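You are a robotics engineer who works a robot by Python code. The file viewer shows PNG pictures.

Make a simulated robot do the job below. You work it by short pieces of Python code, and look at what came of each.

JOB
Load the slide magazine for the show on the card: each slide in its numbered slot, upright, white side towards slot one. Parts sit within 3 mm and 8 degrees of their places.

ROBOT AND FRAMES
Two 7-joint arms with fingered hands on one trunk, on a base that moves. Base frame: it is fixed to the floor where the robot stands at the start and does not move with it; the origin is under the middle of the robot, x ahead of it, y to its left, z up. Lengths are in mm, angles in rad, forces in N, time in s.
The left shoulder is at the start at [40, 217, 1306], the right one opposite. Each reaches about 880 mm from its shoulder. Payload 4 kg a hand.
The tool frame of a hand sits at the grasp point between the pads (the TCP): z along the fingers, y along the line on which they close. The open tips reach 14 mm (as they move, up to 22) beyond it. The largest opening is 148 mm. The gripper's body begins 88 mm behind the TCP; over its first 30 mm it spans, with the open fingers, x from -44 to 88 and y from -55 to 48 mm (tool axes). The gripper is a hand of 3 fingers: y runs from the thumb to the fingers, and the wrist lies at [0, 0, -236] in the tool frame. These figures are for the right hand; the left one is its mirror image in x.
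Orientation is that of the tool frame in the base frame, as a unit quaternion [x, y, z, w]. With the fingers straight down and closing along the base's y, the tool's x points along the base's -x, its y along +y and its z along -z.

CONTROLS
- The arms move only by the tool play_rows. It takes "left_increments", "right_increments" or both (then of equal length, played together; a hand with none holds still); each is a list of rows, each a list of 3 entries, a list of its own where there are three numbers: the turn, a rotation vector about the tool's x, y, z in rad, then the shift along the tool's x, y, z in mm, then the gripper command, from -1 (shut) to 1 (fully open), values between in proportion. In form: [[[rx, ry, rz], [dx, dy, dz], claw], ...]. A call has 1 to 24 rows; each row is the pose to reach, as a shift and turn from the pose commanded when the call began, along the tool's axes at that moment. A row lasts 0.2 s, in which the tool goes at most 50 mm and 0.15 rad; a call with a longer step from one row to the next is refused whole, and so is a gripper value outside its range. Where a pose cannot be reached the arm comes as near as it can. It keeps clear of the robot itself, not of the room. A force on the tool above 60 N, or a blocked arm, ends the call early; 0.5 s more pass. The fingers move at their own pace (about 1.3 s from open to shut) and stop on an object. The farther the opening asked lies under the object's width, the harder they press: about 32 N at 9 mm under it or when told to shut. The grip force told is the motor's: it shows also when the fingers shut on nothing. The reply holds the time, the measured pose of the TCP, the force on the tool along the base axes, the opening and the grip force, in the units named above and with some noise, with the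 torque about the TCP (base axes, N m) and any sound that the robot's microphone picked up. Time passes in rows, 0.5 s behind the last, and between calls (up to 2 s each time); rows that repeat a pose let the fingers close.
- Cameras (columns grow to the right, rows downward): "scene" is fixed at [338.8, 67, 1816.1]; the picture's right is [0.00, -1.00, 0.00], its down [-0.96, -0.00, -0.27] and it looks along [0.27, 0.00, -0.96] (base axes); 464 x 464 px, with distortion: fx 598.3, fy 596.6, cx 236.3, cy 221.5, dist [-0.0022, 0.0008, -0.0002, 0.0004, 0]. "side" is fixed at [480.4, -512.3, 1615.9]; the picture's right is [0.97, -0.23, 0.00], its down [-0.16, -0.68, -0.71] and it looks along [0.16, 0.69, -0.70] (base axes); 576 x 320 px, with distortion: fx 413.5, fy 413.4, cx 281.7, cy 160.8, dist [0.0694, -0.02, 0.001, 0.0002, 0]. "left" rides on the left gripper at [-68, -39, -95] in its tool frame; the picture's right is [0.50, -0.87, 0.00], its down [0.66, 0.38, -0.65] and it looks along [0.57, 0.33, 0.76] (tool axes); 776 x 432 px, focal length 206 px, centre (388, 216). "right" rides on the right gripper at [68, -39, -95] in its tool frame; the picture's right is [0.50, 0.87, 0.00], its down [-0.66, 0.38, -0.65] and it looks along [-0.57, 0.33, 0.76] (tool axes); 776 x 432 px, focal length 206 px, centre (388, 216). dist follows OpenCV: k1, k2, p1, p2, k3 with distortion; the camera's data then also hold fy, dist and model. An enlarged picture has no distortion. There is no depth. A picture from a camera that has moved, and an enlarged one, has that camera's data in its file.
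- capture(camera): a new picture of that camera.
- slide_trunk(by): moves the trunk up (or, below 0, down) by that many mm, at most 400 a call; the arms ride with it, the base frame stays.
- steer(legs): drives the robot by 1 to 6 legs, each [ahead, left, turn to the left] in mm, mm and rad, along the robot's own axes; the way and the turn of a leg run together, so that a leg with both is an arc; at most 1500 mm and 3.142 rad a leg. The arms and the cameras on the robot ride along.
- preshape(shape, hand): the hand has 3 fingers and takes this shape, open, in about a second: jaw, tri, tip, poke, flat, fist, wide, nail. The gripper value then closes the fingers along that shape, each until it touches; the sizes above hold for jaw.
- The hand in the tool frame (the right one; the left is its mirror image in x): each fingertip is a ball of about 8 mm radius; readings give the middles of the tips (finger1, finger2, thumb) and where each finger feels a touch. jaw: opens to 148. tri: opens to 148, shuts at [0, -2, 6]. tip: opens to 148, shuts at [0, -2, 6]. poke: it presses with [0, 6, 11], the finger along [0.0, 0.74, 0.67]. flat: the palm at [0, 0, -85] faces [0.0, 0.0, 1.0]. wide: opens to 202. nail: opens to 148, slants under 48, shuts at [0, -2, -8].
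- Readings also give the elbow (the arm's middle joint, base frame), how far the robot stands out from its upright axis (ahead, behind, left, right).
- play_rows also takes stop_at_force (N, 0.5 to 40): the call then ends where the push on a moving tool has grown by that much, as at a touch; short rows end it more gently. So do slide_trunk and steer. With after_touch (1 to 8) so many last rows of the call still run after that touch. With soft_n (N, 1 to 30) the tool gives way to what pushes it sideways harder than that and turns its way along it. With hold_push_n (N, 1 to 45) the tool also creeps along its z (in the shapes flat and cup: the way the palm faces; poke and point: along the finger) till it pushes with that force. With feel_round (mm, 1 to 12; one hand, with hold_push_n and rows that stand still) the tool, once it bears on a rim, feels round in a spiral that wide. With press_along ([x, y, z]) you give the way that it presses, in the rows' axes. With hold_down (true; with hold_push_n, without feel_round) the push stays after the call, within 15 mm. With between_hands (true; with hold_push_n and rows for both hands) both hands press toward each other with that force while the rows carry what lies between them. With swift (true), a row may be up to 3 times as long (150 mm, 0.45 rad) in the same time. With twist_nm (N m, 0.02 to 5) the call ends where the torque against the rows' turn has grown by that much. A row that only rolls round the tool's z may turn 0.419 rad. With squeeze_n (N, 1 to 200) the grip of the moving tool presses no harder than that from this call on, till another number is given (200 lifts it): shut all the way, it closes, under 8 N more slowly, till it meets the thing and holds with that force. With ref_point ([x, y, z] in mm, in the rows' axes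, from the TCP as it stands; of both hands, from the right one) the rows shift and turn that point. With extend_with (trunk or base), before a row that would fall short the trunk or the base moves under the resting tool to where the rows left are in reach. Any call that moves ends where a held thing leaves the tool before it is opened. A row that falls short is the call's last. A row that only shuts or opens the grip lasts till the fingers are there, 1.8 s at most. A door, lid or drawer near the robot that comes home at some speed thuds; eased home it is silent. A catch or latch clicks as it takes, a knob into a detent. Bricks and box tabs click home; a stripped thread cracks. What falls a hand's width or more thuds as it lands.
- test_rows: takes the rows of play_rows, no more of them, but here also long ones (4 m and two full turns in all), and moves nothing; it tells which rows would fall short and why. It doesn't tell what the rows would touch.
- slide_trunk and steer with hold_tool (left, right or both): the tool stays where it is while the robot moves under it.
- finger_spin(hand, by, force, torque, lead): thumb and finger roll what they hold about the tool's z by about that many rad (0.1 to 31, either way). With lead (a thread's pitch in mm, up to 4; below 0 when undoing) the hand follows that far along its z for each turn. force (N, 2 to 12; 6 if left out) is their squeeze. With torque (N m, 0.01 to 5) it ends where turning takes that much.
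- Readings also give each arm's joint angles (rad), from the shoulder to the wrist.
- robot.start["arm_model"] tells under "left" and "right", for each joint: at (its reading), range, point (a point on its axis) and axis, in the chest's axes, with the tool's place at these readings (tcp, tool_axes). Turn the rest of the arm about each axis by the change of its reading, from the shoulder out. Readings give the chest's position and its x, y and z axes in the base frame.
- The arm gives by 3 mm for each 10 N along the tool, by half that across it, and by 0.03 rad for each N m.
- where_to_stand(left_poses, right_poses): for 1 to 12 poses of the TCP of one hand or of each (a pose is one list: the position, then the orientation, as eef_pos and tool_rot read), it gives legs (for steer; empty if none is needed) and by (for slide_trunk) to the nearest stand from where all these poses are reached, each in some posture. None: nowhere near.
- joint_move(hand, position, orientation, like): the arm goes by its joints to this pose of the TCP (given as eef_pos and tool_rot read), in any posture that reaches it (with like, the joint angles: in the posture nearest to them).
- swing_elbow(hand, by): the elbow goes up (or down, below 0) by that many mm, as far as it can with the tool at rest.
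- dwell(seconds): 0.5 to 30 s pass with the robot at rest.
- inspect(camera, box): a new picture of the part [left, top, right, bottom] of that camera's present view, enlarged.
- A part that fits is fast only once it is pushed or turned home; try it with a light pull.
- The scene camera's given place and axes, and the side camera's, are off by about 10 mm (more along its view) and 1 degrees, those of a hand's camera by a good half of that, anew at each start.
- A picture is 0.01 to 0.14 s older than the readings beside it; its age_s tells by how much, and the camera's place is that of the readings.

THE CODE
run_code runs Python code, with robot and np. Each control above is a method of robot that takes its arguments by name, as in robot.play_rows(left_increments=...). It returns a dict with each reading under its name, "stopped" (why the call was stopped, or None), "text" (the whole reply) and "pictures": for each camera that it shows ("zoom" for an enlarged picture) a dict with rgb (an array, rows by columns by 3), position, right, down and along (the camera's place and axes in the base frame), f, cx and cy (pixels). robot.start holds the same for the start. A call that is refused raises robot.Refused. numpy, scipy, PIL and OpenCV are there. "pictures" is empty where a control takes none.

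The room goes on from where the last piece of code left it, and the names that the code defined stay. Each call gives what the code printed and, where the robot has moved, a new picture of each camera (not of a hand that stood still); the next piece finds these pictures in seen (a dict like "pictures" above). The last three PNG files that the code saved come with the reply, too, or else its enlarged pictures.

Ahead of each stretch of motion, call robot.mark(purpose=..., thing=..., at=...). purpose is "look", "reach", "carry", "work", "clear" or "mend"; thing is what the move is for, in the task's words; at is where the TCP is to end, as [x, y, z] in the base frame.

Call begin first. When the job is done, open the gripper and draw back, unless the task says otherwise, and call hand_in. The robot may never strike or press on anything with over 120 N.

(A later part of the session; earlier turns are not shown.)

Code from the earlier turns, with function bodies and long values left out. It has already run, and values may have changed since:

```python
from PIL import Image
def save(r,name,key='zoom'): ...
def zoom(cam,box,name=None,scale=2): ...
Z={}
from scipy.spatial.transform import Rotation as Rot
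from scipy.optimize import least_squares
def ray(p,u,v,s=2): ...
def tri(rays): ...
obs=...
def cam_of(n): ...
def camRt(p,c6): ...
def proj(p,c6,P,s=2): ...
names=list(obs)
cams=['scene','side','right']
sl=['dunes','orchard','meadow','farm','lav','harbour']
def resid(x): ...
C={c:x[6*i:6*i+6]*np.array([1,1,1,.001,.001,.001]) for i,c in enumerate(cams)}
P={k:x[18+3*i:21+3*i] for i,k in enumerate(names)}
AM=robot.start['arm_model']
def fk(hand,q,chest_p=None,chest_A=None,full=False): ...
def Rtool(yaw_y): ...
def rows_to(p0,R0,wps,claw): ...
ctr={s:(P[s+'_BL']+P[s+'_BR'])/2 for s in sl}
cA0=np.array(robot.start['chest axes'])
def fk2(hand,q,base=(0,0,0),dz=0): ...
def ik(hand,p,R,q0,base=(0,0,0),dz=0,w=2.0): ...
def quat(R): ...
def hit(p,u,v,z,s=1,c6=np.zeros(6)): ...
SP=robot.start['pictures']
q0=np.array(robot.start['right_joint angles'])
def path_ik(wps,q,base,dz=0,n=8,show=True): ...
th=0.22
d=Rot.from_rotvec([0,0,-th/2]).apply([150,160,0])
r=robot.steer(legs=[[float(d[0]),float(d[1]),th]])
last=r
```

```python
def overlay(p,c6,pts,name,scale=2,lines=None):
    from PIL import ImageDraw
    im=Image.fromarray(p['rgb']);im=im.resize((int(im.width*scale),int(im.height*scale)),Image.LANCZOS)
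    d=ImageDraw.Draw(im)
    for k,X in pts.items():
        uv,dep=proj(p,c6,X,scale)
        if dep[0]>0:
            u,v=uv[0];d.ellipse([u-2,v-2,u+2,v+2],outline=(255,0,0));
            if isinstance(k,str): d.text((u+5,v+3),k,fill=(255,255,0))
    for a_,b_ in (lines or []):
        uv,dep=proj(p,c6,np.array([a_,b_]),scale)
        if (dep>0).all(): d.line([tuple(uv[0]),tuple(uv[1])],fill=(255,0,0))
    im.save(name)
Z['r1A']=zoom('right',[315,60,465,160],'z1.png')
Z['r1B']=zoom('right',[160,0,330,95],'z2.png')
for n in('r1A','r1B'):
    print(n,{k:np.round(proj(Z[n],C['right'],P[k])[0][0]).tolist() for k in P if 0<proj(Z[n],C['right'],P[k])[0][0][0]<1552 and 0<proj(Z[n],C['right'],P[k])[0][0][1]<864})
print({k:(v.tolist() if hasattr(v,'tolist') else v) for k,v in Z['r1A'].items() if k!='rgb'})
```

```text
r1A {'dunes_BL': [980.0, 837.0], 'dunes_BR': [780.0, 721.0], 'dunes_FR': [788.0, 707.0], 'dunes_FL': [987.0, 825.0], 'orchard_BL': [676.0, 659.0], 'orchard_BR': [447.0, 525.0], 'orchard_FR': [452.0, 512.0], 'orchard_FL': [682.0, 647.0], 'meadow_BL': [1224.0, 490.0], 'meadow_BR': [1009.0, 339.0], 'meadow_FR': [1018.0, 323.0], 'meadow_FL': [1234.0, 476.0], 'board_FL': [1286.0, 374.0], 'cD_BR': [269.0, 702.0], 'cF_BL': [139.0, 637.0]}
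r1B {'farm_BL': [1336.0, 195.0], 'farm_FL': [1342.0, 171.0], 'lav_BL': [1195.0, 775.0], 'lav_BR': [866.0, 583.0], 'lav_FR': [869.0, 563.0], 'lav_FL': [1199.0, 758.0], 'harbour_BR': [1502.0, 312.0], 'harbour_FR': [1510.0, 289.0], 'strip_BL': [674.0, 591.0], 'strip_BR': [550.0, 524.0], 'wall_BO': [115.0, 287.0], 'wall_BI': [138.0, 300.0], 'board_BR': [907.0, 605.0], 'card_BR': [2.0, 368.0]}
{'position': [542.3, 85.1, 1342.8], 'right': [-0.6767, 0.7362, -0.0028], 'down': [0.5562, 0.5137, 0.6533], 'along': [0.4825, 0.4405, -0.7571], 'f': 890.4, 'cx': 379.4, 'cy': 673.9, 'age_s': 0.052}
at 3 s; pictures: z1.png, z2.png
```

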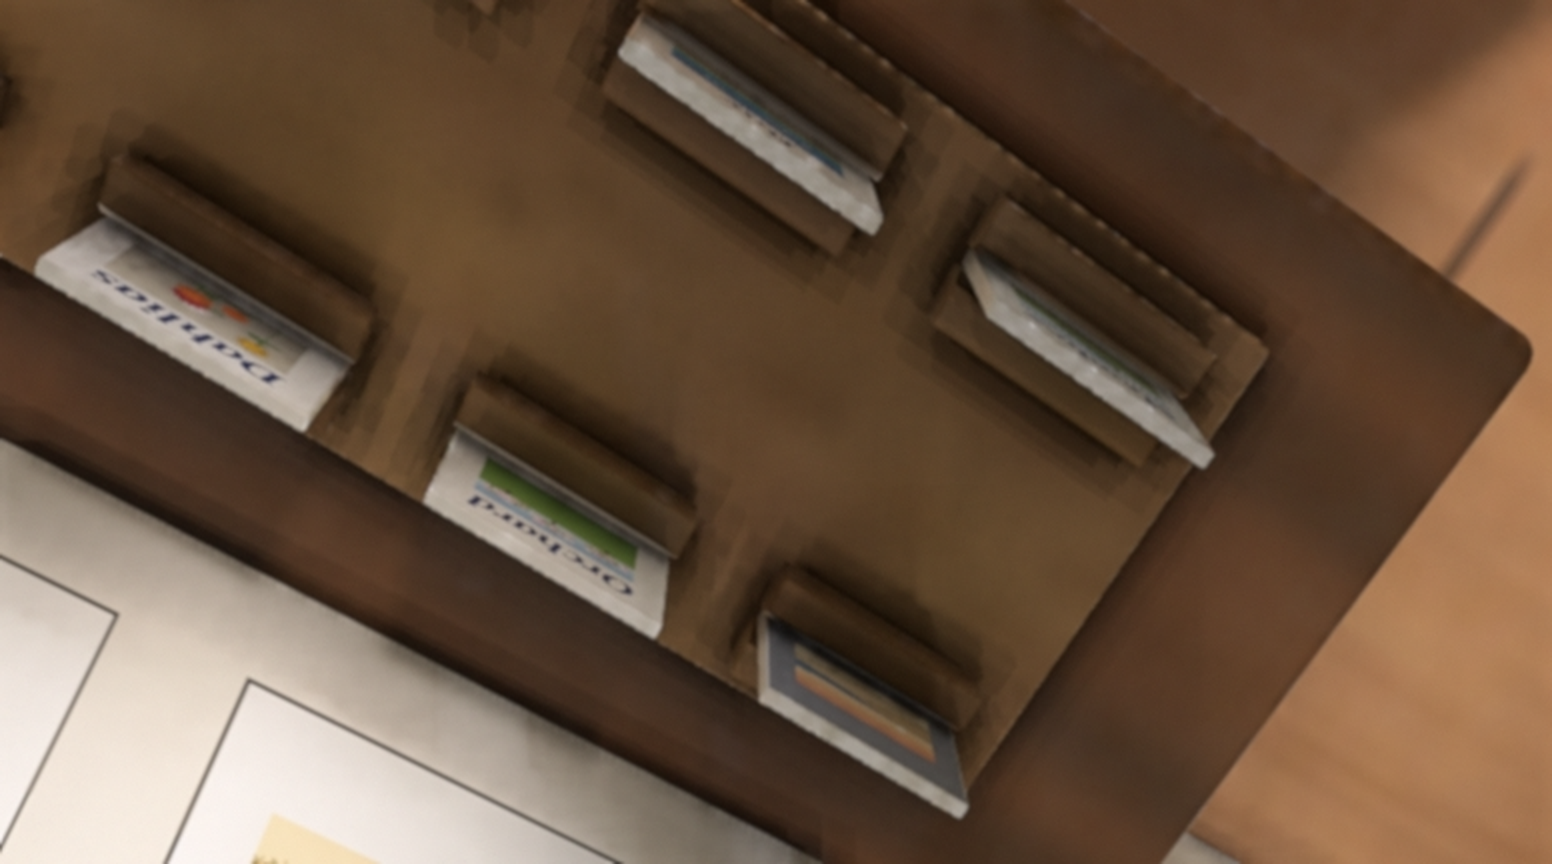

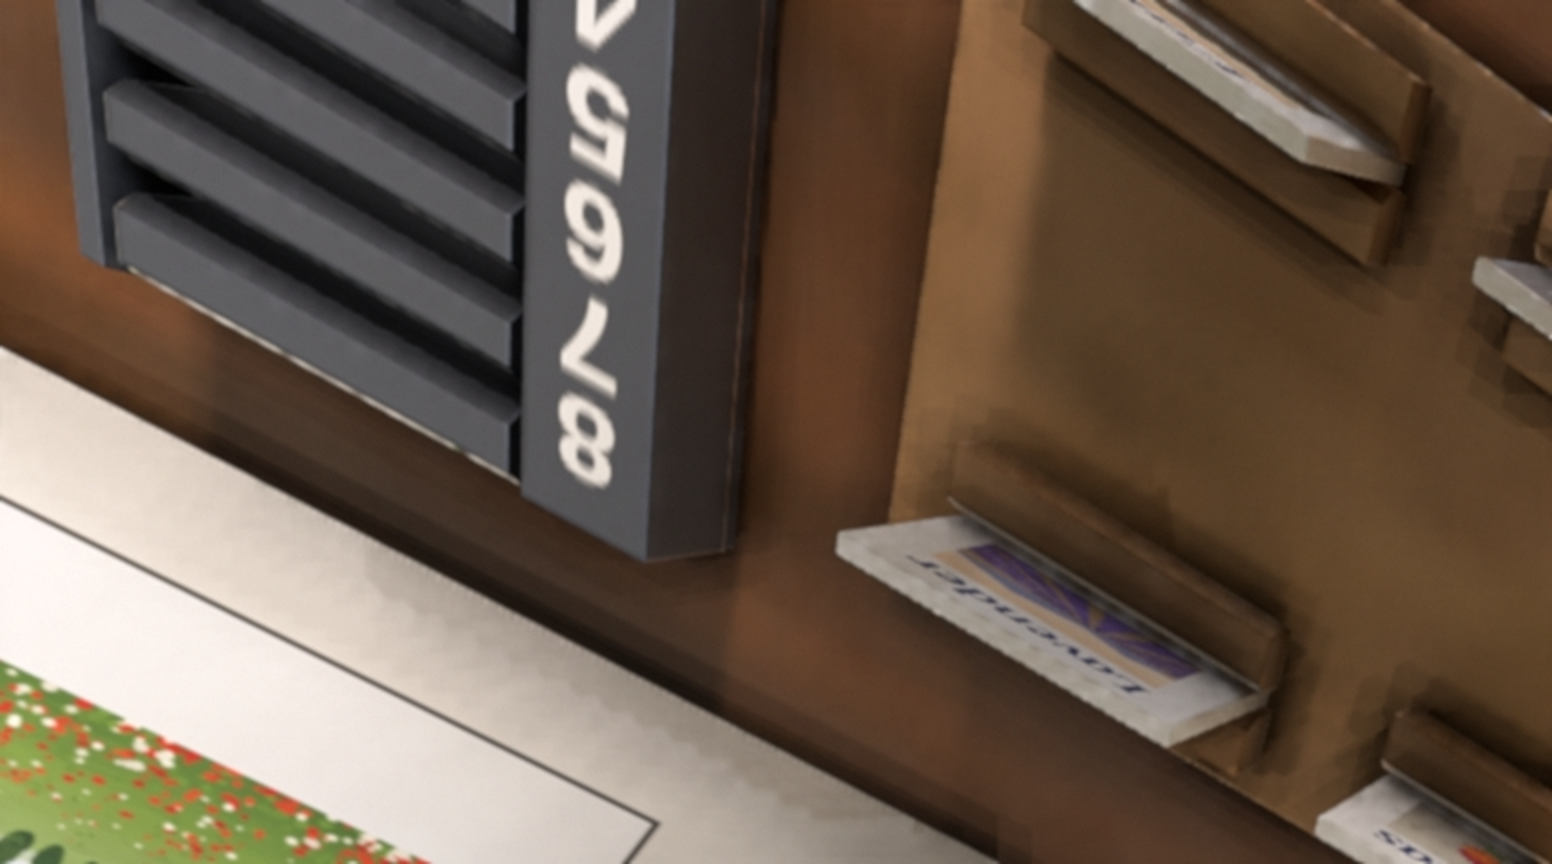

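```python
add={'dunes_BL':[('r1A',961,818)],'dunes_BR':[('r1A',759,700)],'orchard_BL':[('r1A',655,638)],'orchard_BR':[('r1A',424,502)],'meadow_BL':[('r1A',1204,469)],'meadow_FL':[('r1A',1214,455)],'meadow_BR':[('r1A',987,318)],
'board_FL':[('r1A',1268,351)],'cD_BR':[('r1A',248,680)],'cF_BL':[('r1A',118,614)],
'farm_BL':[('r1B',1305,163)],'lav_BL':[('r1B',1166,746)],'lav_BR':[('r1B',836,553)],'lav_FR':[('r1B',838,532)],'harbour_BR':[('r1B',1473,282)],'harbour_FR':[('r1B',1479,257)],
'strip_BL':[('r1B',646,561)],'strip_BR':[('r1B',521,495)],'wall_BO':[('r1B',82,255)],'wall_BI':[('r1B',105,267)]}
for k,v in add.items(): obs[k].extend(v)
for k in ('cD_TL','cD_TR','cO_TR'): obs.pop(k)
def poseid(n):
    return tuple(np.round(np.array(Z[n]['position'])/3).astype(int))
def bundle(show=True):
    global C,P,PE,names
    names=list(obs)
    views=sorted({n for k in names for n,_,_ in obs[k] if cam_of(n)=='right'})
    groups=sorted({n[:2] for n in views})
    ng=len(groups)
    sc=np.array([1,1,1,.001,.001,.001])
    def unpack(x):
        C={c:x[6*i:6*i+6]*sc for i,c in enumerate(cams)}
        PE={g:x[18+6*i:24+6*i]*sc for i,g in enumerate(groups)}
        o=18+6*ng
        P={k:x[o+3*i:o+3+3*i] for i,k in enumerate(names)}
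        return C,PE,P
    def c6(n,C,PE): return C[cam_of(n)]+(PE[n[:2]] if cam_of(n)=='right' else 0)
    def res(x):
        C,PE,P=unpack(x);r=[]
        for c in cams: r+=list(C[c]/(np.array([6,6,10,.01,.01,.01])*(0.55 if c=='right' else 1)))
        for g in groups: r+=list(PE[g]/np.array([.4,.4,.4,.0015,.0015,.0015]))
        byv={}
        for k in names:
            for n,u,v in obs[k]: byv.setdefault(n,[]).append((k,u,v))
        for n,L in byv.items():
            uv,_=proj(Z[n],c6(n,C,PE),np.array([P[k] for k,_,_ in L]))
            r+=list(((uv-np.array([[u,v] for _,u,v in L]))/1.5).ravel())
        tops=[P[k][2] for k in names if k.split('_')[0] in sl and k.split('_')[1] in('BL','BR','FL','FR')]
        r+=list((np.array(tops)-np.mean(tops))/0.2)
        st=[P[k][2] for k in names if k.startswith('strip') or k.startswith('wall')]
        r+=list((np.array(st)-np.mean(st))/0.2)
        return np.array(r)
    x0=np.concatenate([C[c]/sc for c in cams]+[np.zeros(6*ng)]+[P[k] if k in P else tri([ray(Z[n],u,v) for n,u,v in obs[k]])[0] for k in names])
    sol=least_squares(res,x0,loss='soft_l1')
    C,PE,P=unpack(sol.x)
    cov=np.linalg.inv(sol.jac.T@sol.jac);sd=np.sqrt(np.diag(cov))
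    print(sol.x[:18+6*ng].reshape(-1,6),groups,'rms',np.sqrt(np.mean(sol.fun**2)));print('sd cam',sd[12:18],'sd pt0',sd[18+6*ng:21+6*ng])
    for k in names:
        e=[(n,np.round(proj(Z[n],c6(n,C,PE),P[k])[0][0]-[u,v],1).tolist()) for n,u,v in obs[k]]
        if show: print(k,P[k],[x for x in e if np.abs(x[1]).max()>2.5])
    for s in sl:
        d=P[s+'_BL']-P[s+'_BR'];print(s,round(np.linalg.norm(d),2),round(np.degrees(np.arctan2(-d[0],d[1])),2),(P[s+'_BL']+P[s+'_BR'])/2)
bundle(False)
def cur():
    return np.array(last['right_eef_pos'],float),Rot.from_quat(last['right_tool_rot']).as_matrix()
def yaw_of(R): return np.degrees(np.arctan2(R[1,1],R[0,1]))
def claw_of(op): return float(np.clip(-1+2*op/148.,-1,1))
def ease(n,k=0.3):
    # trapezoid speed profile, n samples in (0,1]
    t=np.linspace(0,1,401);v=np.minimum(1,np.minimum(t/k,(1-t)/k))+0.05;s=np.concatenate([[0],np.cumsum((v[1:]+v[:-1])/2)]);s/=s[-1]
    return np.interp(np.arange(1,n+1)/n,t,s)
def mkrows(poses,claws):
    p0,R0=cur()
    return [[Rot.from_matrix(R0.T@R).as_rotvec().tolist(),(R0.T@(np.array(p)-p0)).tolist(),float(c)] for (p,R),c in zip(poses,claws)]
def steps(rows):
    rv=[Rot.identity()]+[Rot.from_rotvec(r[0]) for r in rows];ps=np.array([[0,0,0]]+[r[1] for r in rows])
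    return round(max((a.inv()*b).magnitude() for a,b in zip(rv[:-1],rv[1:])),3),round(np.linalg.norm(np.diff(ps,axis=0),axis=1).max(),1)
def play(rows,**kw):
    global last
    last=robot.play_rows(right_increments=rows,**kw)
    t=[l for l in last['text'].split('\n') if not l.startswith(('left_','trunk','stands','chest a'))]
    print('\n'.join(t));return last
last=r
p0,R0=cur();y0=yaw_of(R0)
YR=11.6
uR=np.array([np.cos(np.radians(YR)),np.sin(np.radians(YR)),0]);vR=np.array([-uR[1],uR[0],0])
c_=(P['orchard_BL']+P['orchard_BR'])/2-1.5*uR
tgt=c_-3*uR+[0,0,50]
print(tgt,y0)
ss=ease(14,0.25)
poses=[(p0+(tgt-p0)*s,Rtool(y0+(180+YR-y0)*s)) for s in ss]
rows=mkrows(poses,[claw_of(148+(40-148)*min(1,s*1.4)) for s in ss]);print(steps(rows))
print(robot.test_rows(right_increments=rows)['text'])
```

```text
[[  1.01  -1.78   7.57 -10.96   8.46  -9.3 ]
 [ -4.57  -1.95  -1.98  -2.33   6.83   5.09]
 [  0.04   2.06   7.39   3.69  -4.37  16.84]
 [ -0.16  -0.1    0.2    0.76  -0.38   0.9 ]
 [  0.16   0.13  -0.17  -0.47   0.11  -0.39]] ['r0', 'r1'] rms 0.5612003184173048
sd cam [2.74 3.2  5.94 2.53 2.94 3.36] sd pt0 [4.01 3.93 5.8 ]
dunes 50.12 11.16 [642.87 206.48 975.41]
orchard 50.11 11.09 [657.16 133.4  975.4 ]
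meadow 50.06 11.17 [563.98 190.91 975.42]
farm 50.14 10.98 [606.86 -28.11 975.41]
lav 50.09 11.21 [685.79 -12.68 975.42]
harbour 50.12 11.11 [592.58  44.87 975.38]
[ 652.75  132.5  1025.4 ] 102.62965704523442
(0.146, np.float64(21.4))
every row is in reach
right fingertips at the last pose, as now bent (base frame): [[626.0, 54.0, 1021.0], [598.0, 193.0, 1021.0], [733.0, 148.0, 1021.0]]
at 3 s; pictures: scene, side
```

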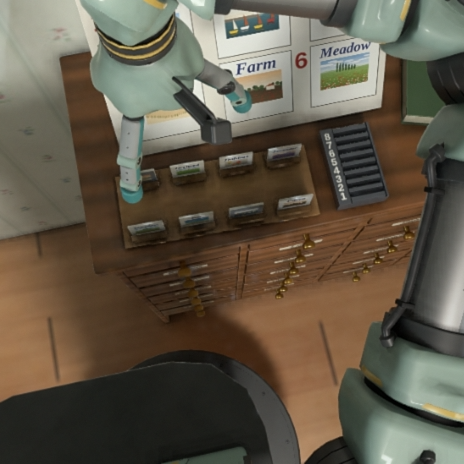

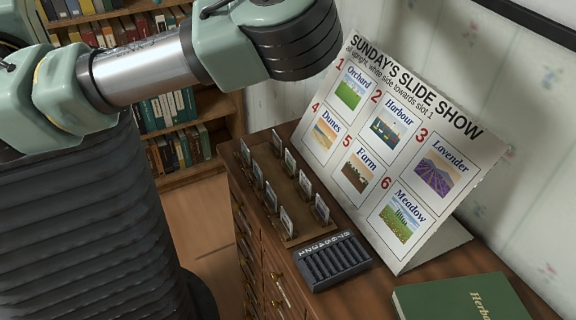

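```python
robot.mark(purpose='reach',thing='Orchard slide',at=[float(x) for x in tgt-[0,0,50]])
play(rows)
```

```text
clock: 6.8
right_eef_pos: [653.1, 130.2, 1027.9]
right_tool_rot: [0.774, -0.633, 0.001, 0.002]
right_contact_force: [0.4, 0.3, 0.5]
right_moment: [0.03, 0.04, -0.01]
right_opening: 39.6
right_finger_force: 0.1
right_shape: jaw
right_fingertips: [[23.9, 14.5, 5.1], [-23.9, 13.8, 5.8], [-0.1, -27.6, 6.0]]
right_joint angles: [1.632, 0.565, -1.785, 1.813, -2.068, 1.656, 0.766]
right_elbow: [590.1, -136.7, 1319.2]
right joints allow a turn about the tool's z of: [2.793, -3.84]
robot x, y, heading: [150.2, 160.6, 0.218]
chest position: [154.5, 159.0, 1304.3]
at 7 s; pictures: scene, right, side
```

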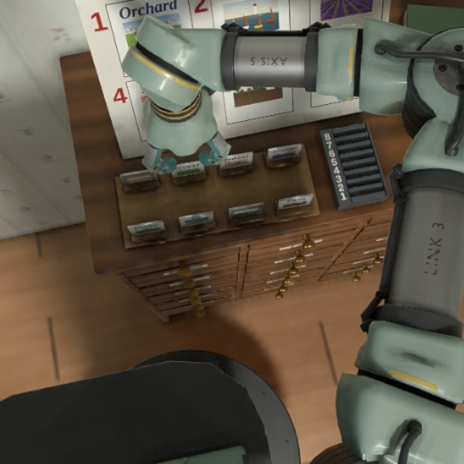

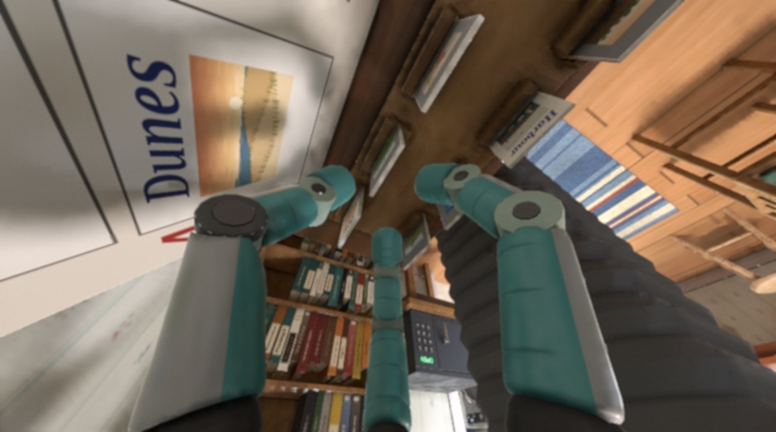

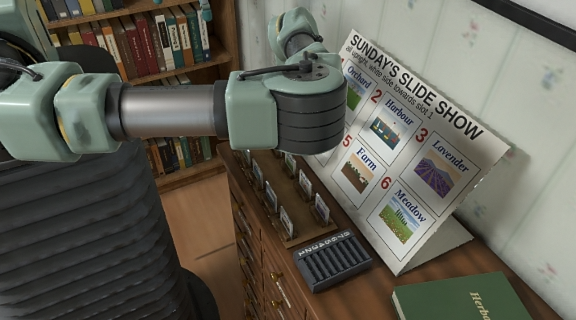

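```python
rr=robot.inspect(camera='right',box=[315,110,465,260]);print(rr['text'][:900]);print(rr.keys())
Z['r2A']=zoom('right',[300,110,480,255],'z1.png')
Z['r2B']=zoom('right',[385,0,690,175],'z2.png')
for n in('r2A','r2B'):
    print(n,{k:np.round(proj(Z[n],C['right'],P[k])[0][0]).tolist() for k in P if 0<proj(Z[n],C['right'],P[k])[0][0][0]<1552 and 0<proj(Z[n],C['right'],P[k])[0][0][1]<864})
    print({k:(v.tolist() if hasattr(v,'tolist') else v) for k,v in Z[n].items() if k!='rgb'})
print({k:(v.tolist() if hasattr(v,'tolist') else v) for k,v in seen['right'].items() if k!='rgb'})
p0,R0=cur();print(p0+R0@np.array([68,-39,-95]))
```

```text
2.88 times; it has an f, cx and cy of its own
dict_keys(['stopped', 'text', '2.88 times; it has an f, cx and cy of its own', 'pictures'])
r2A {'dunes_BL': [445.0, 799.0], 'dunes_BR': [561.0, 600.0], 'dunes_FR': [581.0, 608.0], 'dunes_FL': [462.0, 803.0], 'orchard_BL': [632.0, 480.0], 'orchard_BR': [820.0, 161.0], 'orchard_FR': [840.0, 173.0], 'orchard_FL': [650.0, 488.0], 'meadow_BR': [997.0, 778.0], 'meadow_FR': [1012.0, 783.0], 'board_FL': [867.0, 807.0], 'card_BL': [279.0, 513.0], 'harbour_BL': [1469.0, 306.0], 'cD_BL': [202.0, 405.0]}
{'position': [705.2, 71.0, 1122.4], 'right': [-0.749, -0.6626, 0.0036], 'down': [-0.5009, 0.5698, 0.6515], 'along': [-0.4336, 0.4862, -0.7586], 'f': 614.0, 'cx': 382.0, 'cy': 315.8, 'age_s': 0.042}
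r2B {'orchard_BR': [84.0, 676.0], 'orchard_FR': [101.0, 686.0], 'farm_BL': [1170.0, 249.0], 'farm_FL': [1183.0, 264.0], 'harbour_BR': [951.0, 467.0], 'harbour_FR': [965.0, 481.0], 'harbour_BL': [622.0, 797.0]}
{'position': [705.2, 71.0, 1122.4], 'right': [-0.749, -0.6626, 0.0036], 'down': [-0.5009, 0.5698, 0.6515], 'along': [-0.4336, 0.4862, -0.7586], 'f': 508.8, 'cx': 18.9, 'cy': 533.2, 'age_s': 0.042}
{'position': [705.2, 71.0, 1122.4], 'right': [-0.749, -0.6626, 0.0036], 'down': [-0.5009, 0.5698, 0.6515], 'along': [-0.4336, 0.4862, -0.7586], 'f': 206.1, 'cx': 388.0, 'cy': 216.0, 'age_s': 0.042}
[ 704.91   71.71 1123.11]
at 7 s; pictures: z1.png, z2.png
```

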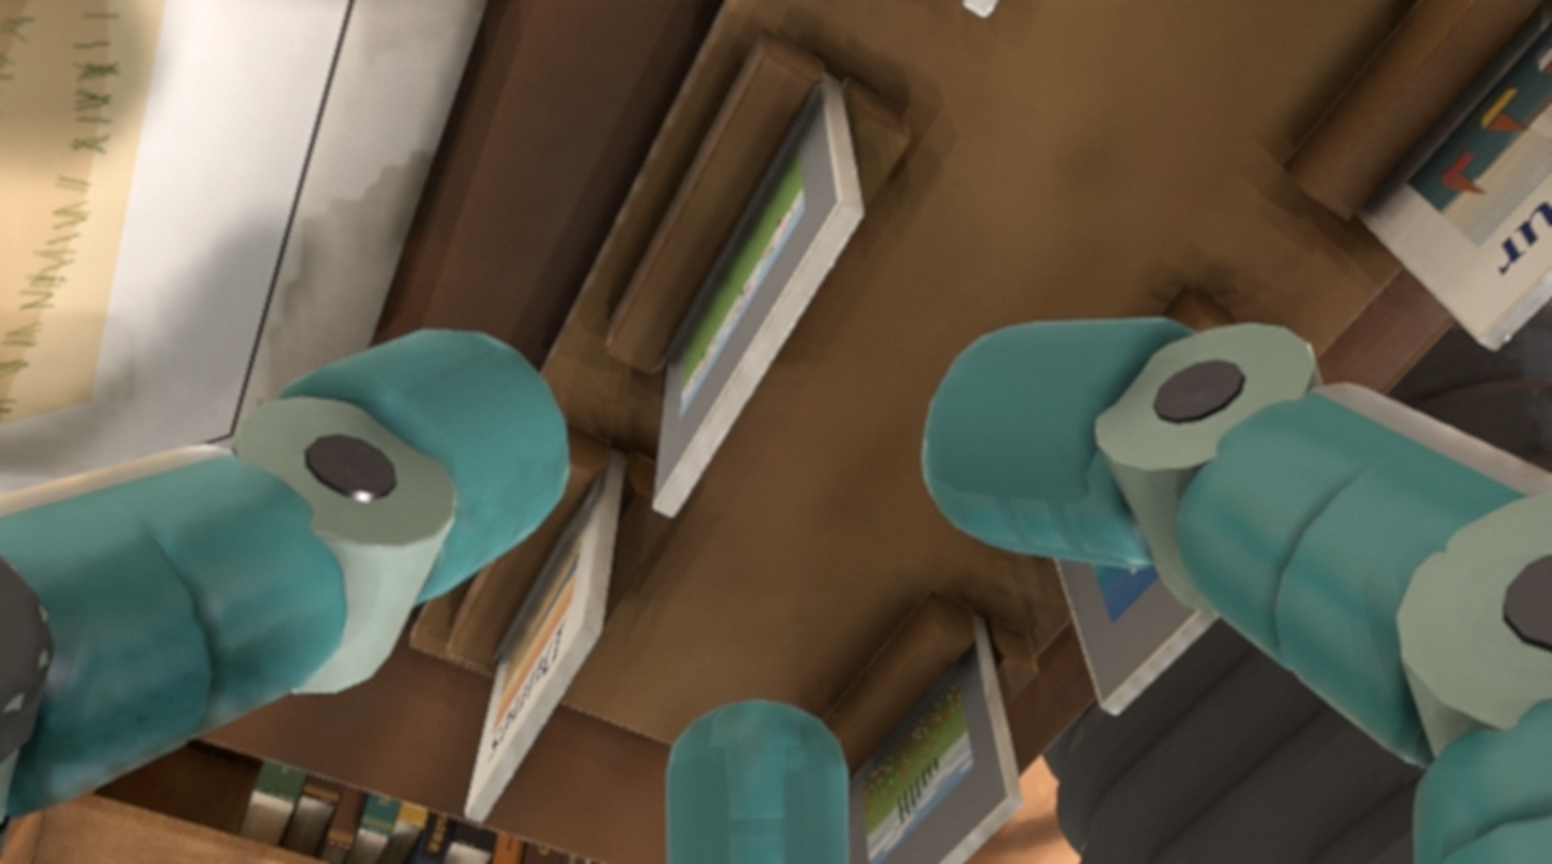

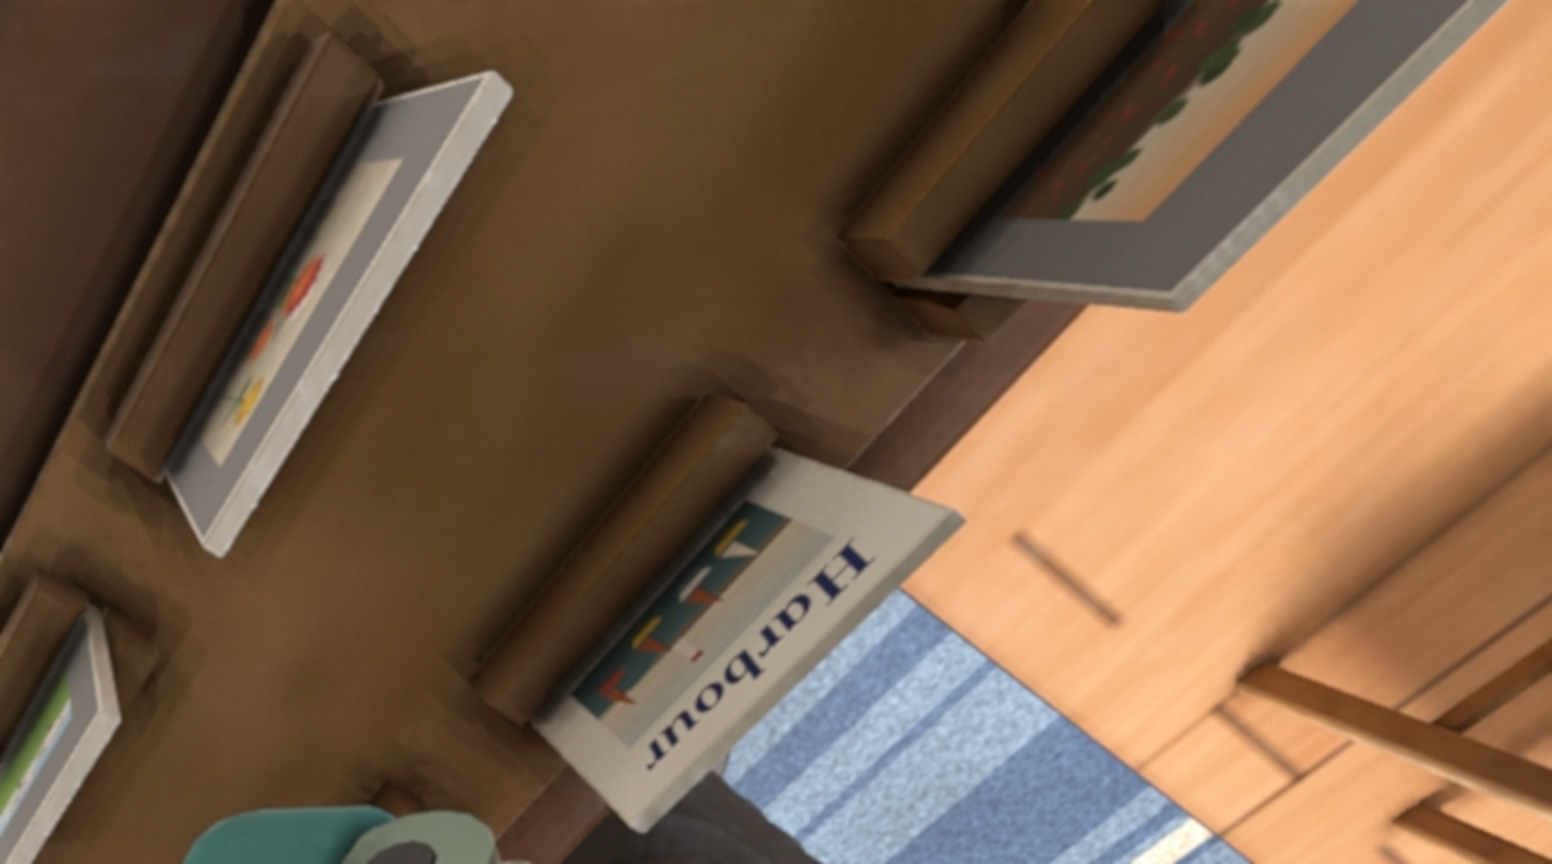

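```python
add={'orchard_BR':[('r2A',843,203),('r2B',104,711)],'orchard_FR':[('r2A',862,214),('r2B',121,720)],'orchard_BL':[('r2A',654,509)],'orchard_FL':[('r2A',671,518)],
'dunes_BL':[('r2A',466,818)],'dunes_FL':[('r2A',481,823)],'dunes_FR':[('r2A',603,630)],'meadow_BR':[('r2A',1009,797)],'meadow_FR':[('r2A',1023,802)],'cD_BL':[('r2A',233,435)],
'harbour_BR':[('r2B',952,508)],'harbour_FR':[('r2B',965,520)],'harbour_BL':[('r2B',630,823)],'harbour_FL':[('harbour',150,467),('r2B',642,834),('r2A',1496,351)],'farm_BL':[('r2B',1172,295)],'farm_FL':[('r2B',1184,310)]}
for k,v in add.items(): obs.setdefault(k,[]).extend(v)
bundle(True)
def ball_lines(p,c6,ctr_,rad=8):
    R,o=camRt(p,c6);d=ctr_-o;L=np.linalg.norm(d);d/=L
    a=np.cross(d,[0,0,1.]);a/=np.linalg.norm(a);b=np.cross(d,a)
    cc=ctr_-d*rad*rad/L;rr=rad*np.sqrt(1-(rad/L)**2)
    pts=[cc+rr*(a*np.cos(t)+b*np.sin(t)) for t in np.linspace(0,2*np.pi,33)]
    return list(zip(pts[:-1],pts[1:]))
p0,R0=cur()
tips=[p0+R0@np.array(t) for t in ([23.9,13.8,6],[-23.9,13.8,6],[0,-27.6,6])]
overlay(Z['r2A'],C['right']+PE['r2'],P,'z1.png',lines=sum([ball_lines(Z['r2A'],C['right']+PE['r2'],t) for t in tips],[]))
```

```text
[[  0.96  -1.03   5.81 -13.1    9.92  -8.13]
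 [ -7.93  -2.09  -2.98  -1.94   7.02   6.38]
 [  1.44   1.04   3.78   3.71  -5.81  18.34]
 [ -0.19  -0.07   0.21   0.8    0.05   0.45]
 [  0.22   0.1   -0.16   0.07   0.39  -0.67]
 [ -0.    -0.02  -0.02  -0.59  -0.83   0.63]] ['r0', 'r1', 'r2'] rms 0.5950765948500357
sd cam [0.7  2.55 3.   1.8  2.33 2.67] sd pt0 [0.71 0.68 3.9 ]
dunes_BL [634.5  229.29 978.33] []
dunes_BR [644.13 180.25 978.36] []
dunes_FR [641.04 179.59 978.27] [('r2A', [-1.1, 2.6])]
dunes_FL [631.69 228.51 978.35] []
orchard_BL [648.7  156.4  978.28] []
orchard_BR [658.14 107.34 978.5 ] []
orchard_FR [655.46 106.83 978.44] []
orchard_FL [646.02 155.87 978.37] []
meadow_BL [555.85 213.89 978.33] []
meadow_BR [565.5  164.95 978.31] []
meadow_FR [562.6  164.21 978.32] []
meadow_FL [553.07 213.3  978.36] []
farm_BL [598.42  -4.71 978.42] []
farm_BR [607.87 -53.73 978.35] []
farm_FR [605.13 -54.24 978.34] []
farm_FL [595.68  -5.29 978.42] []
lav_BL [677.02  10.64 978.34] []
lav_BR [686.66 -38.39 978.35] []
lav_FR [683.81 -38.97 978.35] []
lav_FL [674.35  10.17 978.35] []
harbour_BR [593.77  19.21 978.21] []
harbour_FR [590.9   18.63 978.23] []
strip_BL [719.18 -70.8  952.05] []
strip_BR [723.15 -88.54 952.06] []
strip_FL [597.97 -97.34 952.06] []
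strip_FR [ 601.75 -115.    952.06] []
mag_botFL [597.48 -97.39 927.62] [('sC', [-1.9, 2.9]), ('r0A', [0.3, 2.8])]
wall_BO [ 735.63 -146.02  952.08] []
wall_BI [ 734.99 -143.19  952.07] []
board_FR [591.82 -70.88 927.37] []
board_BR [704.83 -48.92 928.22] []
board_FL [534.5  223.9  927.61] [('r0B', [4.1, 0.1])]
card_BL [677.95 235.4  926.64] []
farmblk_topFR [594.99 -57.28 939.6 ] [('sB', [2.7, -0.7])]
farmblk_botFR [594.65 -57.65 929.21] []
harbour_BL [584.24  68.18 978.28] []
card_BR [ 773.87 -175.3   924.34] []
cD_BR [722.28 100.91 951.04] [('hand', [-2.7, 2.3])]
cD_BL [698.21 203.92 951.16] []
cF_BL [728.97  72.8  950.06] []
wall_FO [ 614.3  -172.32  952.1 ] []
harbour_FL [581.25  67.64 978.4 ] []
dunes 49.98 11.11 [639.31 204.77 978.34]
orchard 49.96 10.88 [653.42 131.87 978.39]
meadow 49.89 11.15 [560.68 189.42 978.32]
farm 49.92 10.91 [603.15 -29.22 978.38]
lav 49.97 11.12 [681.84 -13.88 978.34]
harbour 49.88 11.01 [589.    43.69 978.24]
at 7 s; pictures: z1.png
```

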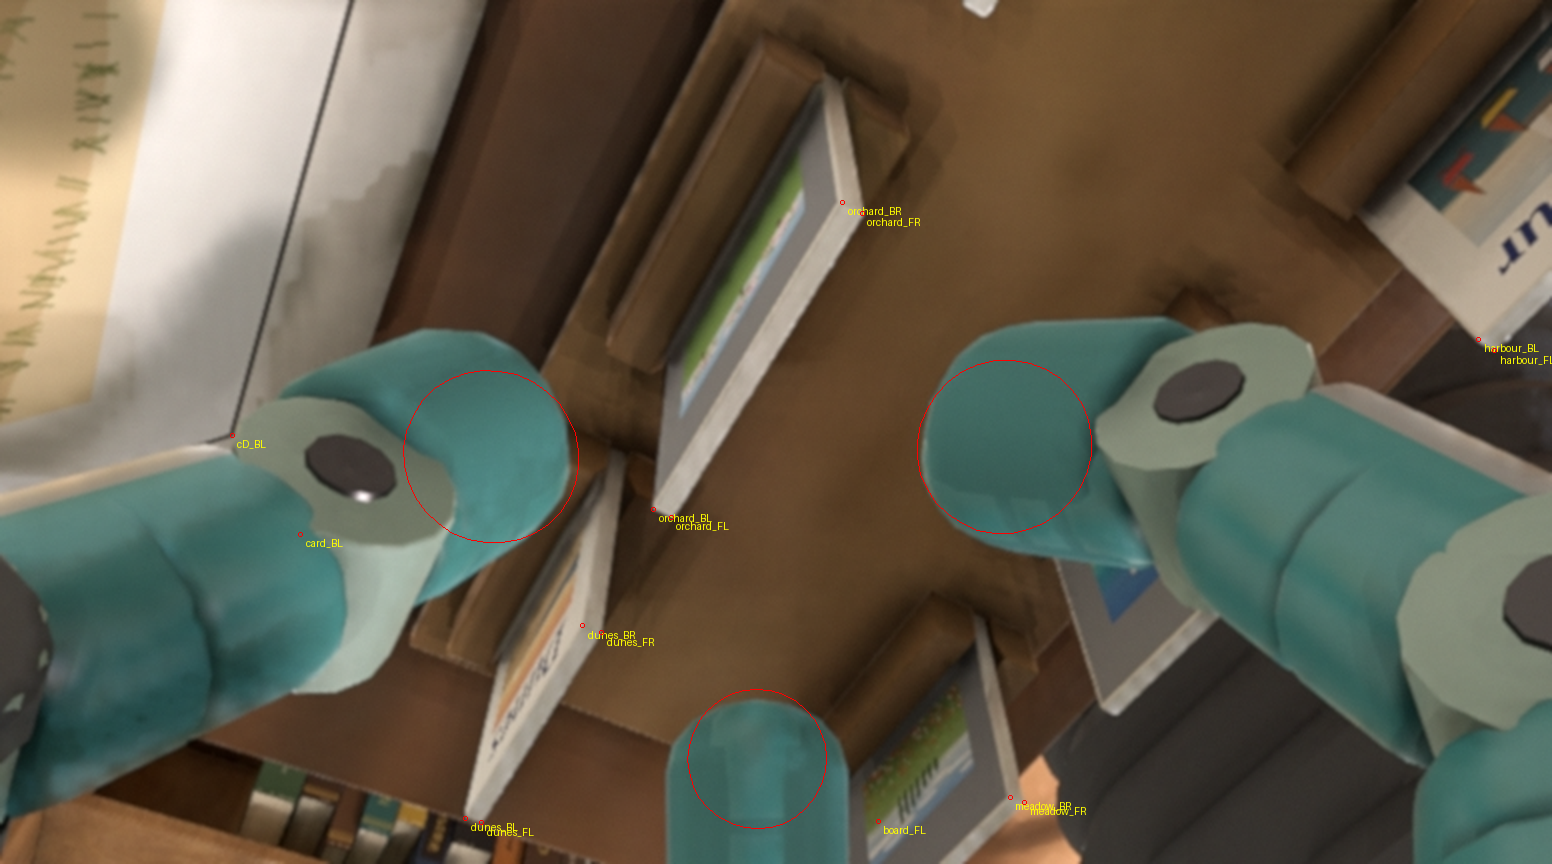

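```python
def ray2(n,u,v,s=2):
    p=Z[n];c6=C[cam_of(n)]+(PE.get(n[:2],0) if cam_of(n)=='right' else 0)
    R,o=camRt(p,c6);d=R@np.array([(u/s-p['cx'])/p['f'],(v/s-p['cy'])/p['f'],1]);return o,d/np.linalg.norm(d)
def magframe():
    global YM,uM,vM,OM
    d=(P['strip_BR']-P['strip_FR'])+(P['strip_BL']-P['strip_FL'])+(P['wall_BO']-P['wall_FO'])
    YM=np.degrees(np.arctan2(d[1],d[0]));uM=np.array([np.cos(np.radians(YM)),np.sin(np.radians(YM)),0]);vM=np.array([-uM[1],uM[0],0]);OM=P['strip_FR'].copy()
def tom(X): d=X-OM;return np.array([d@uM,d@vM,d[2]])
magframe();print(YM)
for k in P:
    if k.startswith(('strip','wall','mag')): print(k,tom(P[k]))
ribs={
'8LB':[('magA',251,204),('sC',745,79)],'8LF':[('magA',265,263),('sC',715,92)],'8RB':[('magA',708,113),('sC',888,279)],'8RF':[('magA',727,171),('sC',858,291)],
'7LB':[('magA',283,328),('sC',679,106)],'7LF':[('magA',296,379),('sC',656,116)],'7RB':[('magA',747,240),('sC',820,306)],'7RF':[('magA',761,288),('sC',797,317)],
'6LB':[('magA',317,447),('sC',621,131)],'6LF':[('magA',329,497),('sC',598,141)],'6RB':[('magA',780,357),('sC',761,335)],'6RF':[('magA',795,406),('sC',737,345)],
'5LB':[('magA',350,566),('sC',561,157)],'5LF':[('magA',362,615),('sC',539,167)],'5RB':[('magA',815,475),('sC',699,364)],'5RF':[('magA',829,523),('sC',676,374)],
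'4LB':[('magB',226,157),('sC',501,183)],'4LF':[('magB',239,207),('sC',478,193)],'4RB':[('magB',693,66),('sC',638,392)],'4RF':[('magB',707,115),('sC',614,403)],
'3LB':[('magB',259,278),('sC',440,210)],'3LF':[('magB',272,326),('sC',417,220)],'3RB':[('magB',727,185),('sC',575,421)],'3RF':[('magB',741,234),('sC',551,432)],
'2LB':[('magB',292,397),('sC',379,237)],'2LF':[('magB',305,448),('sC',356,246)],'2RB':[('magB',762,306),('sC',512,451)],'2RF':[('magB',777,354),('sC',487,462)],
'1LB':[('magB',326,521),('sC',317,264)],'1LF':[('magB',339,571),('sC',293,274)],'1RB':[('magB',797,427),('sC',446,483)],'1RF':[('magB',812,478),('sC',423,494)],
'0LB':[('magB',360,646),('sC',252,292)],'0LF':[('magB',377,708),('sC',226,303)],'0RB':[('magB',828,549),('sC',385,512)],
'7LFc':[('magA',300,415),('sC',643,130)],'1LFc':[('magB',341,609),('sC',279,289)],
}
for k,o in ribs.items():
    X,e=tri([ray2(*a) for a in o]);print(k,tom(X),np.round(e,2))
Z['m2']=zoom('side',[292,236,352,276],'z1.png')
Z['m3']=zoom('scene',[330,160,395,215],'z2.png')
```

```text
12.2928166896167
strip_BL [124.14  18.19  -0.01]
strip_BR [124.24   0.01   0.01]
strip_FL [ 0.06 18.06  0.  ]
strip_FR [0. 0. 0.]
mag_botFL [ -0.42  18.12 -24.44]
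wall_BO [124.2  -58.81   0.02]
wall_BI [124.18 -55.91   0.01]
wall_FO [  0.06 -58.67   0.04]
8LB [122.61  -2.06  -0.42] [0.23 0.23]
8LF [115.59  -1.9   -0.68] [0.15 0.15]
8RB [122.52 -53.81  -0.81] [0.33 0.33]
8RF [115.24 -53.82  -0.04] [0.26 0.26]
7LB [107.31  -1.75  -0.25] [0.17 0.17]
7LF [101.56  -1.73  -0.32] [0.09 0.09]
7RB [106.57 -53.61   0.54] [0.4 0.4]
7RF [101.01 -53.69   0.52] [0.24 0.24]
6LB [93.2  -1.87  0.06] [0.01 0.01]
6LF [87.61 -1.79 -0.1 ] [0.2 0.2]
6RB [ 92.85 -53.73   0.06] [0.34 0.34]
6RF [ 87.07 -53.73   0.47] [0.14 0.14]
5LB [79.07 -1.9   0.19] [0.06 0.06]
5LF [73.71 -1.88 -0.05] [0.2 0.2]
5RB [ 78.72 -53.81   0.09] [0.44 0.44]
5RF [ 73.23 -53.81   0.31] [0.21 0.21]
4LB [65.1  -1.91  0.27] [0.07 0.07]
4LF [59.54 -1.91  0.23] [0.16 0.16]
4RB [ 64.74 -53.89   0.3 ] [0.33 0.33]
4RF [ 59.17 -53.9    0.34] [0.16 0.16]
3LB [51.05 -1.95  0.18] [0.09 0.09]
3LF [45.64 -1.96  0.2 ] [0.05 0.05]
3RB [ 50.76 -53.86   0.27] [0.4 0.4]
3RF [ 45.24 -53.88   0.31] [0.22 0.22]
2LB [37.22 -2.01  0.16] [0.19 0.19]
2LF [31.7  -1.93  0.34] [0.16 0.16]
2RB [ 36.8  -53.95   0.09] [0.38 0.38]
2RF [ 31.21 -54.     0.38] [0.32 0.32]
1LB [23.13 -2.04  0.22] [0.08 0.08]
1LF [17.61 -1.99  0.27] [0.1 0.1]
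1RB [ 22.66 -54.05  -0.28] [0.67 0.67]
1RF [ 17.22 -54.15  -0.25] [0.27 0.27]
0LB [ 8.79 -2.01  0.29] [0.2 0.2]
0LF [ 2.39 -2.07  0.46] [0.42 0.42]
0RB [  9.31 -53.91  -0.95] [0.35 0.35]
7LFc [98.57 -1.92 -3.18] [0.2 0.2]
1LFc [14.49 -2.03 -2.97] [0.23 0.23]
at 7 s; pictures: z1.png, z2.png
```

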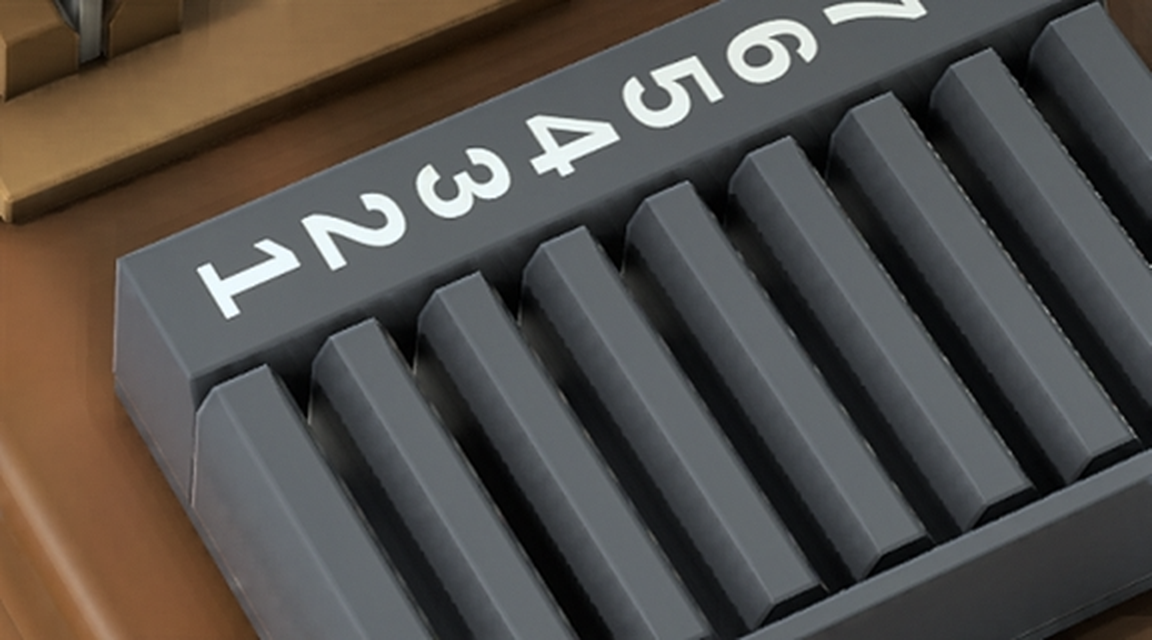

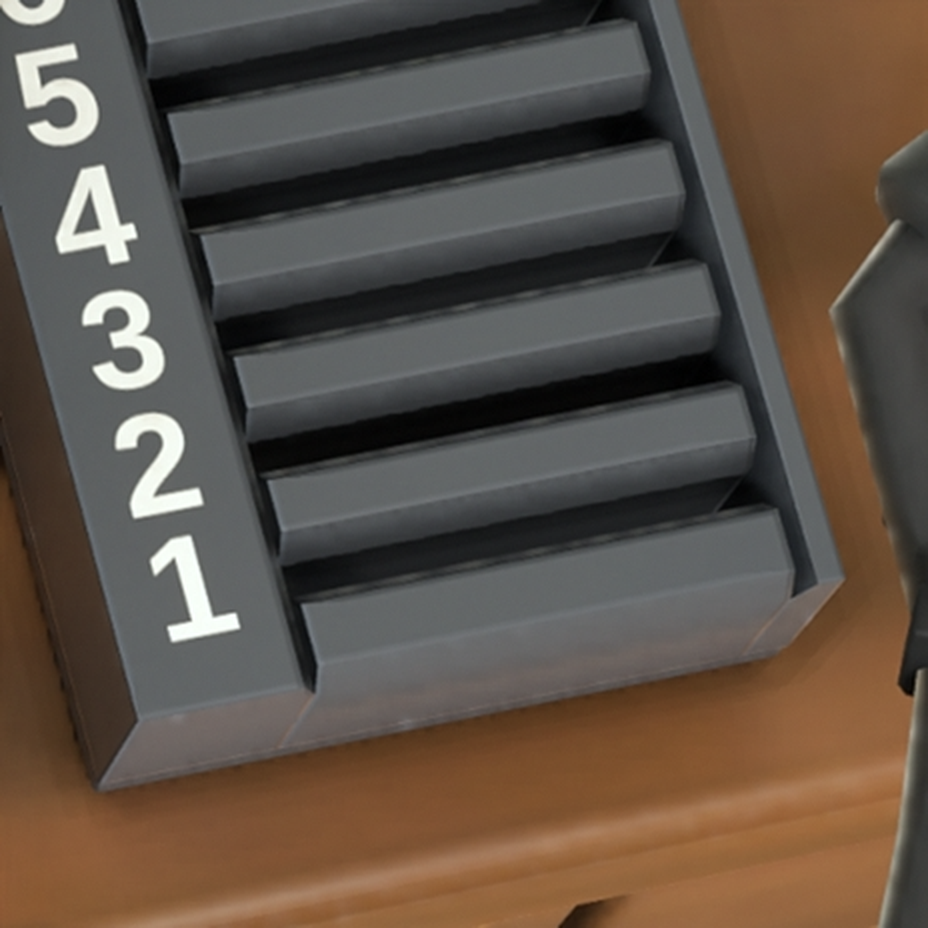

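```python
YR=11.05
uR=np.array([np.cos(np.radians(YR)),np.sin(np.radians(YR)),0]);vR=np.array([-uR[1],uR[0],0])
ZT=977.2
def slide_c(s):
    c=(P[s+'_BL']+P[s+'_BR'])/2-1.45*uR;c[2]=ZT;return c
def line(tgt,R1,n,op0,op1,k=0.35,hold=0):
    p0,R0=cur();rv=Rot.from_matrix(R0.T@R1).as_rotvec()
    ss=list(ease(n,k))+[1.0]*hold
    poses=[(p0+(tgt-p0)*s,R0@Rot.from_rotvec(rv*s).as_matrix()) for s in ss]
    return mkrows(poses,[claw_of(op0+(op1-op0)*s) for s in ss])
def err(tgt,R1):
    p,R=cur();d=p-tgt
    print('err u,v,z',np.round([d@uR,d@vR,d[2]],2),'rot(base) mrad',np.round(1000*Rot.from_matrix(R@R1.T).as_rotvec(),1))
g=slide_c('orchard')-3.17*uR
RB=Rtool(180+YR)
print(g)
robot.mark(purpose='reach',thing='Orchard slide',at=g.tolist())
play(line(g,RB,7,40,28));err(g,RB)
Z['r3A']=zoom('right',[300,130,480,290],'z1.png')
```

```text
[648.88 130.98 977.2 ]
clock: 8.5
right_eef_pos: [647.5, 131.8, 974.1]
right_tool_rot: [0.774, -0.633, -0.001, 0.0]
right_contact_force: [-0.1, -0.3, 0.3]
right_moment: [0.01, 0.01, 0.02]
right_opening: 27.5
right_finger_force: 0.0
right_shape: jaw
right_fingertips: [[19.6, 11.6, 6.0], [-18.4, 10.5, 6.1], [-0.4, -22.5, 6.2]]
right_joint angles: [1.525, 0.553, -1.806, 1.796, -2.136, 1.576, 0.813]
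right_elbow: [590.1, -137.2, 1284.7]
right joints allow a turn about the tool's z of: [2.618, -3.84]
robot x, y, heading: [150.2, 160.6, 0.218]
chest position: [154.5, 159.1, 1304.3]
err u,v,z [-1.2   1.07 -3.1 ] rot(base) mrad [1.3 1.5 6.9]
at 8 s; pictures: scene, right, side, z1.png
```

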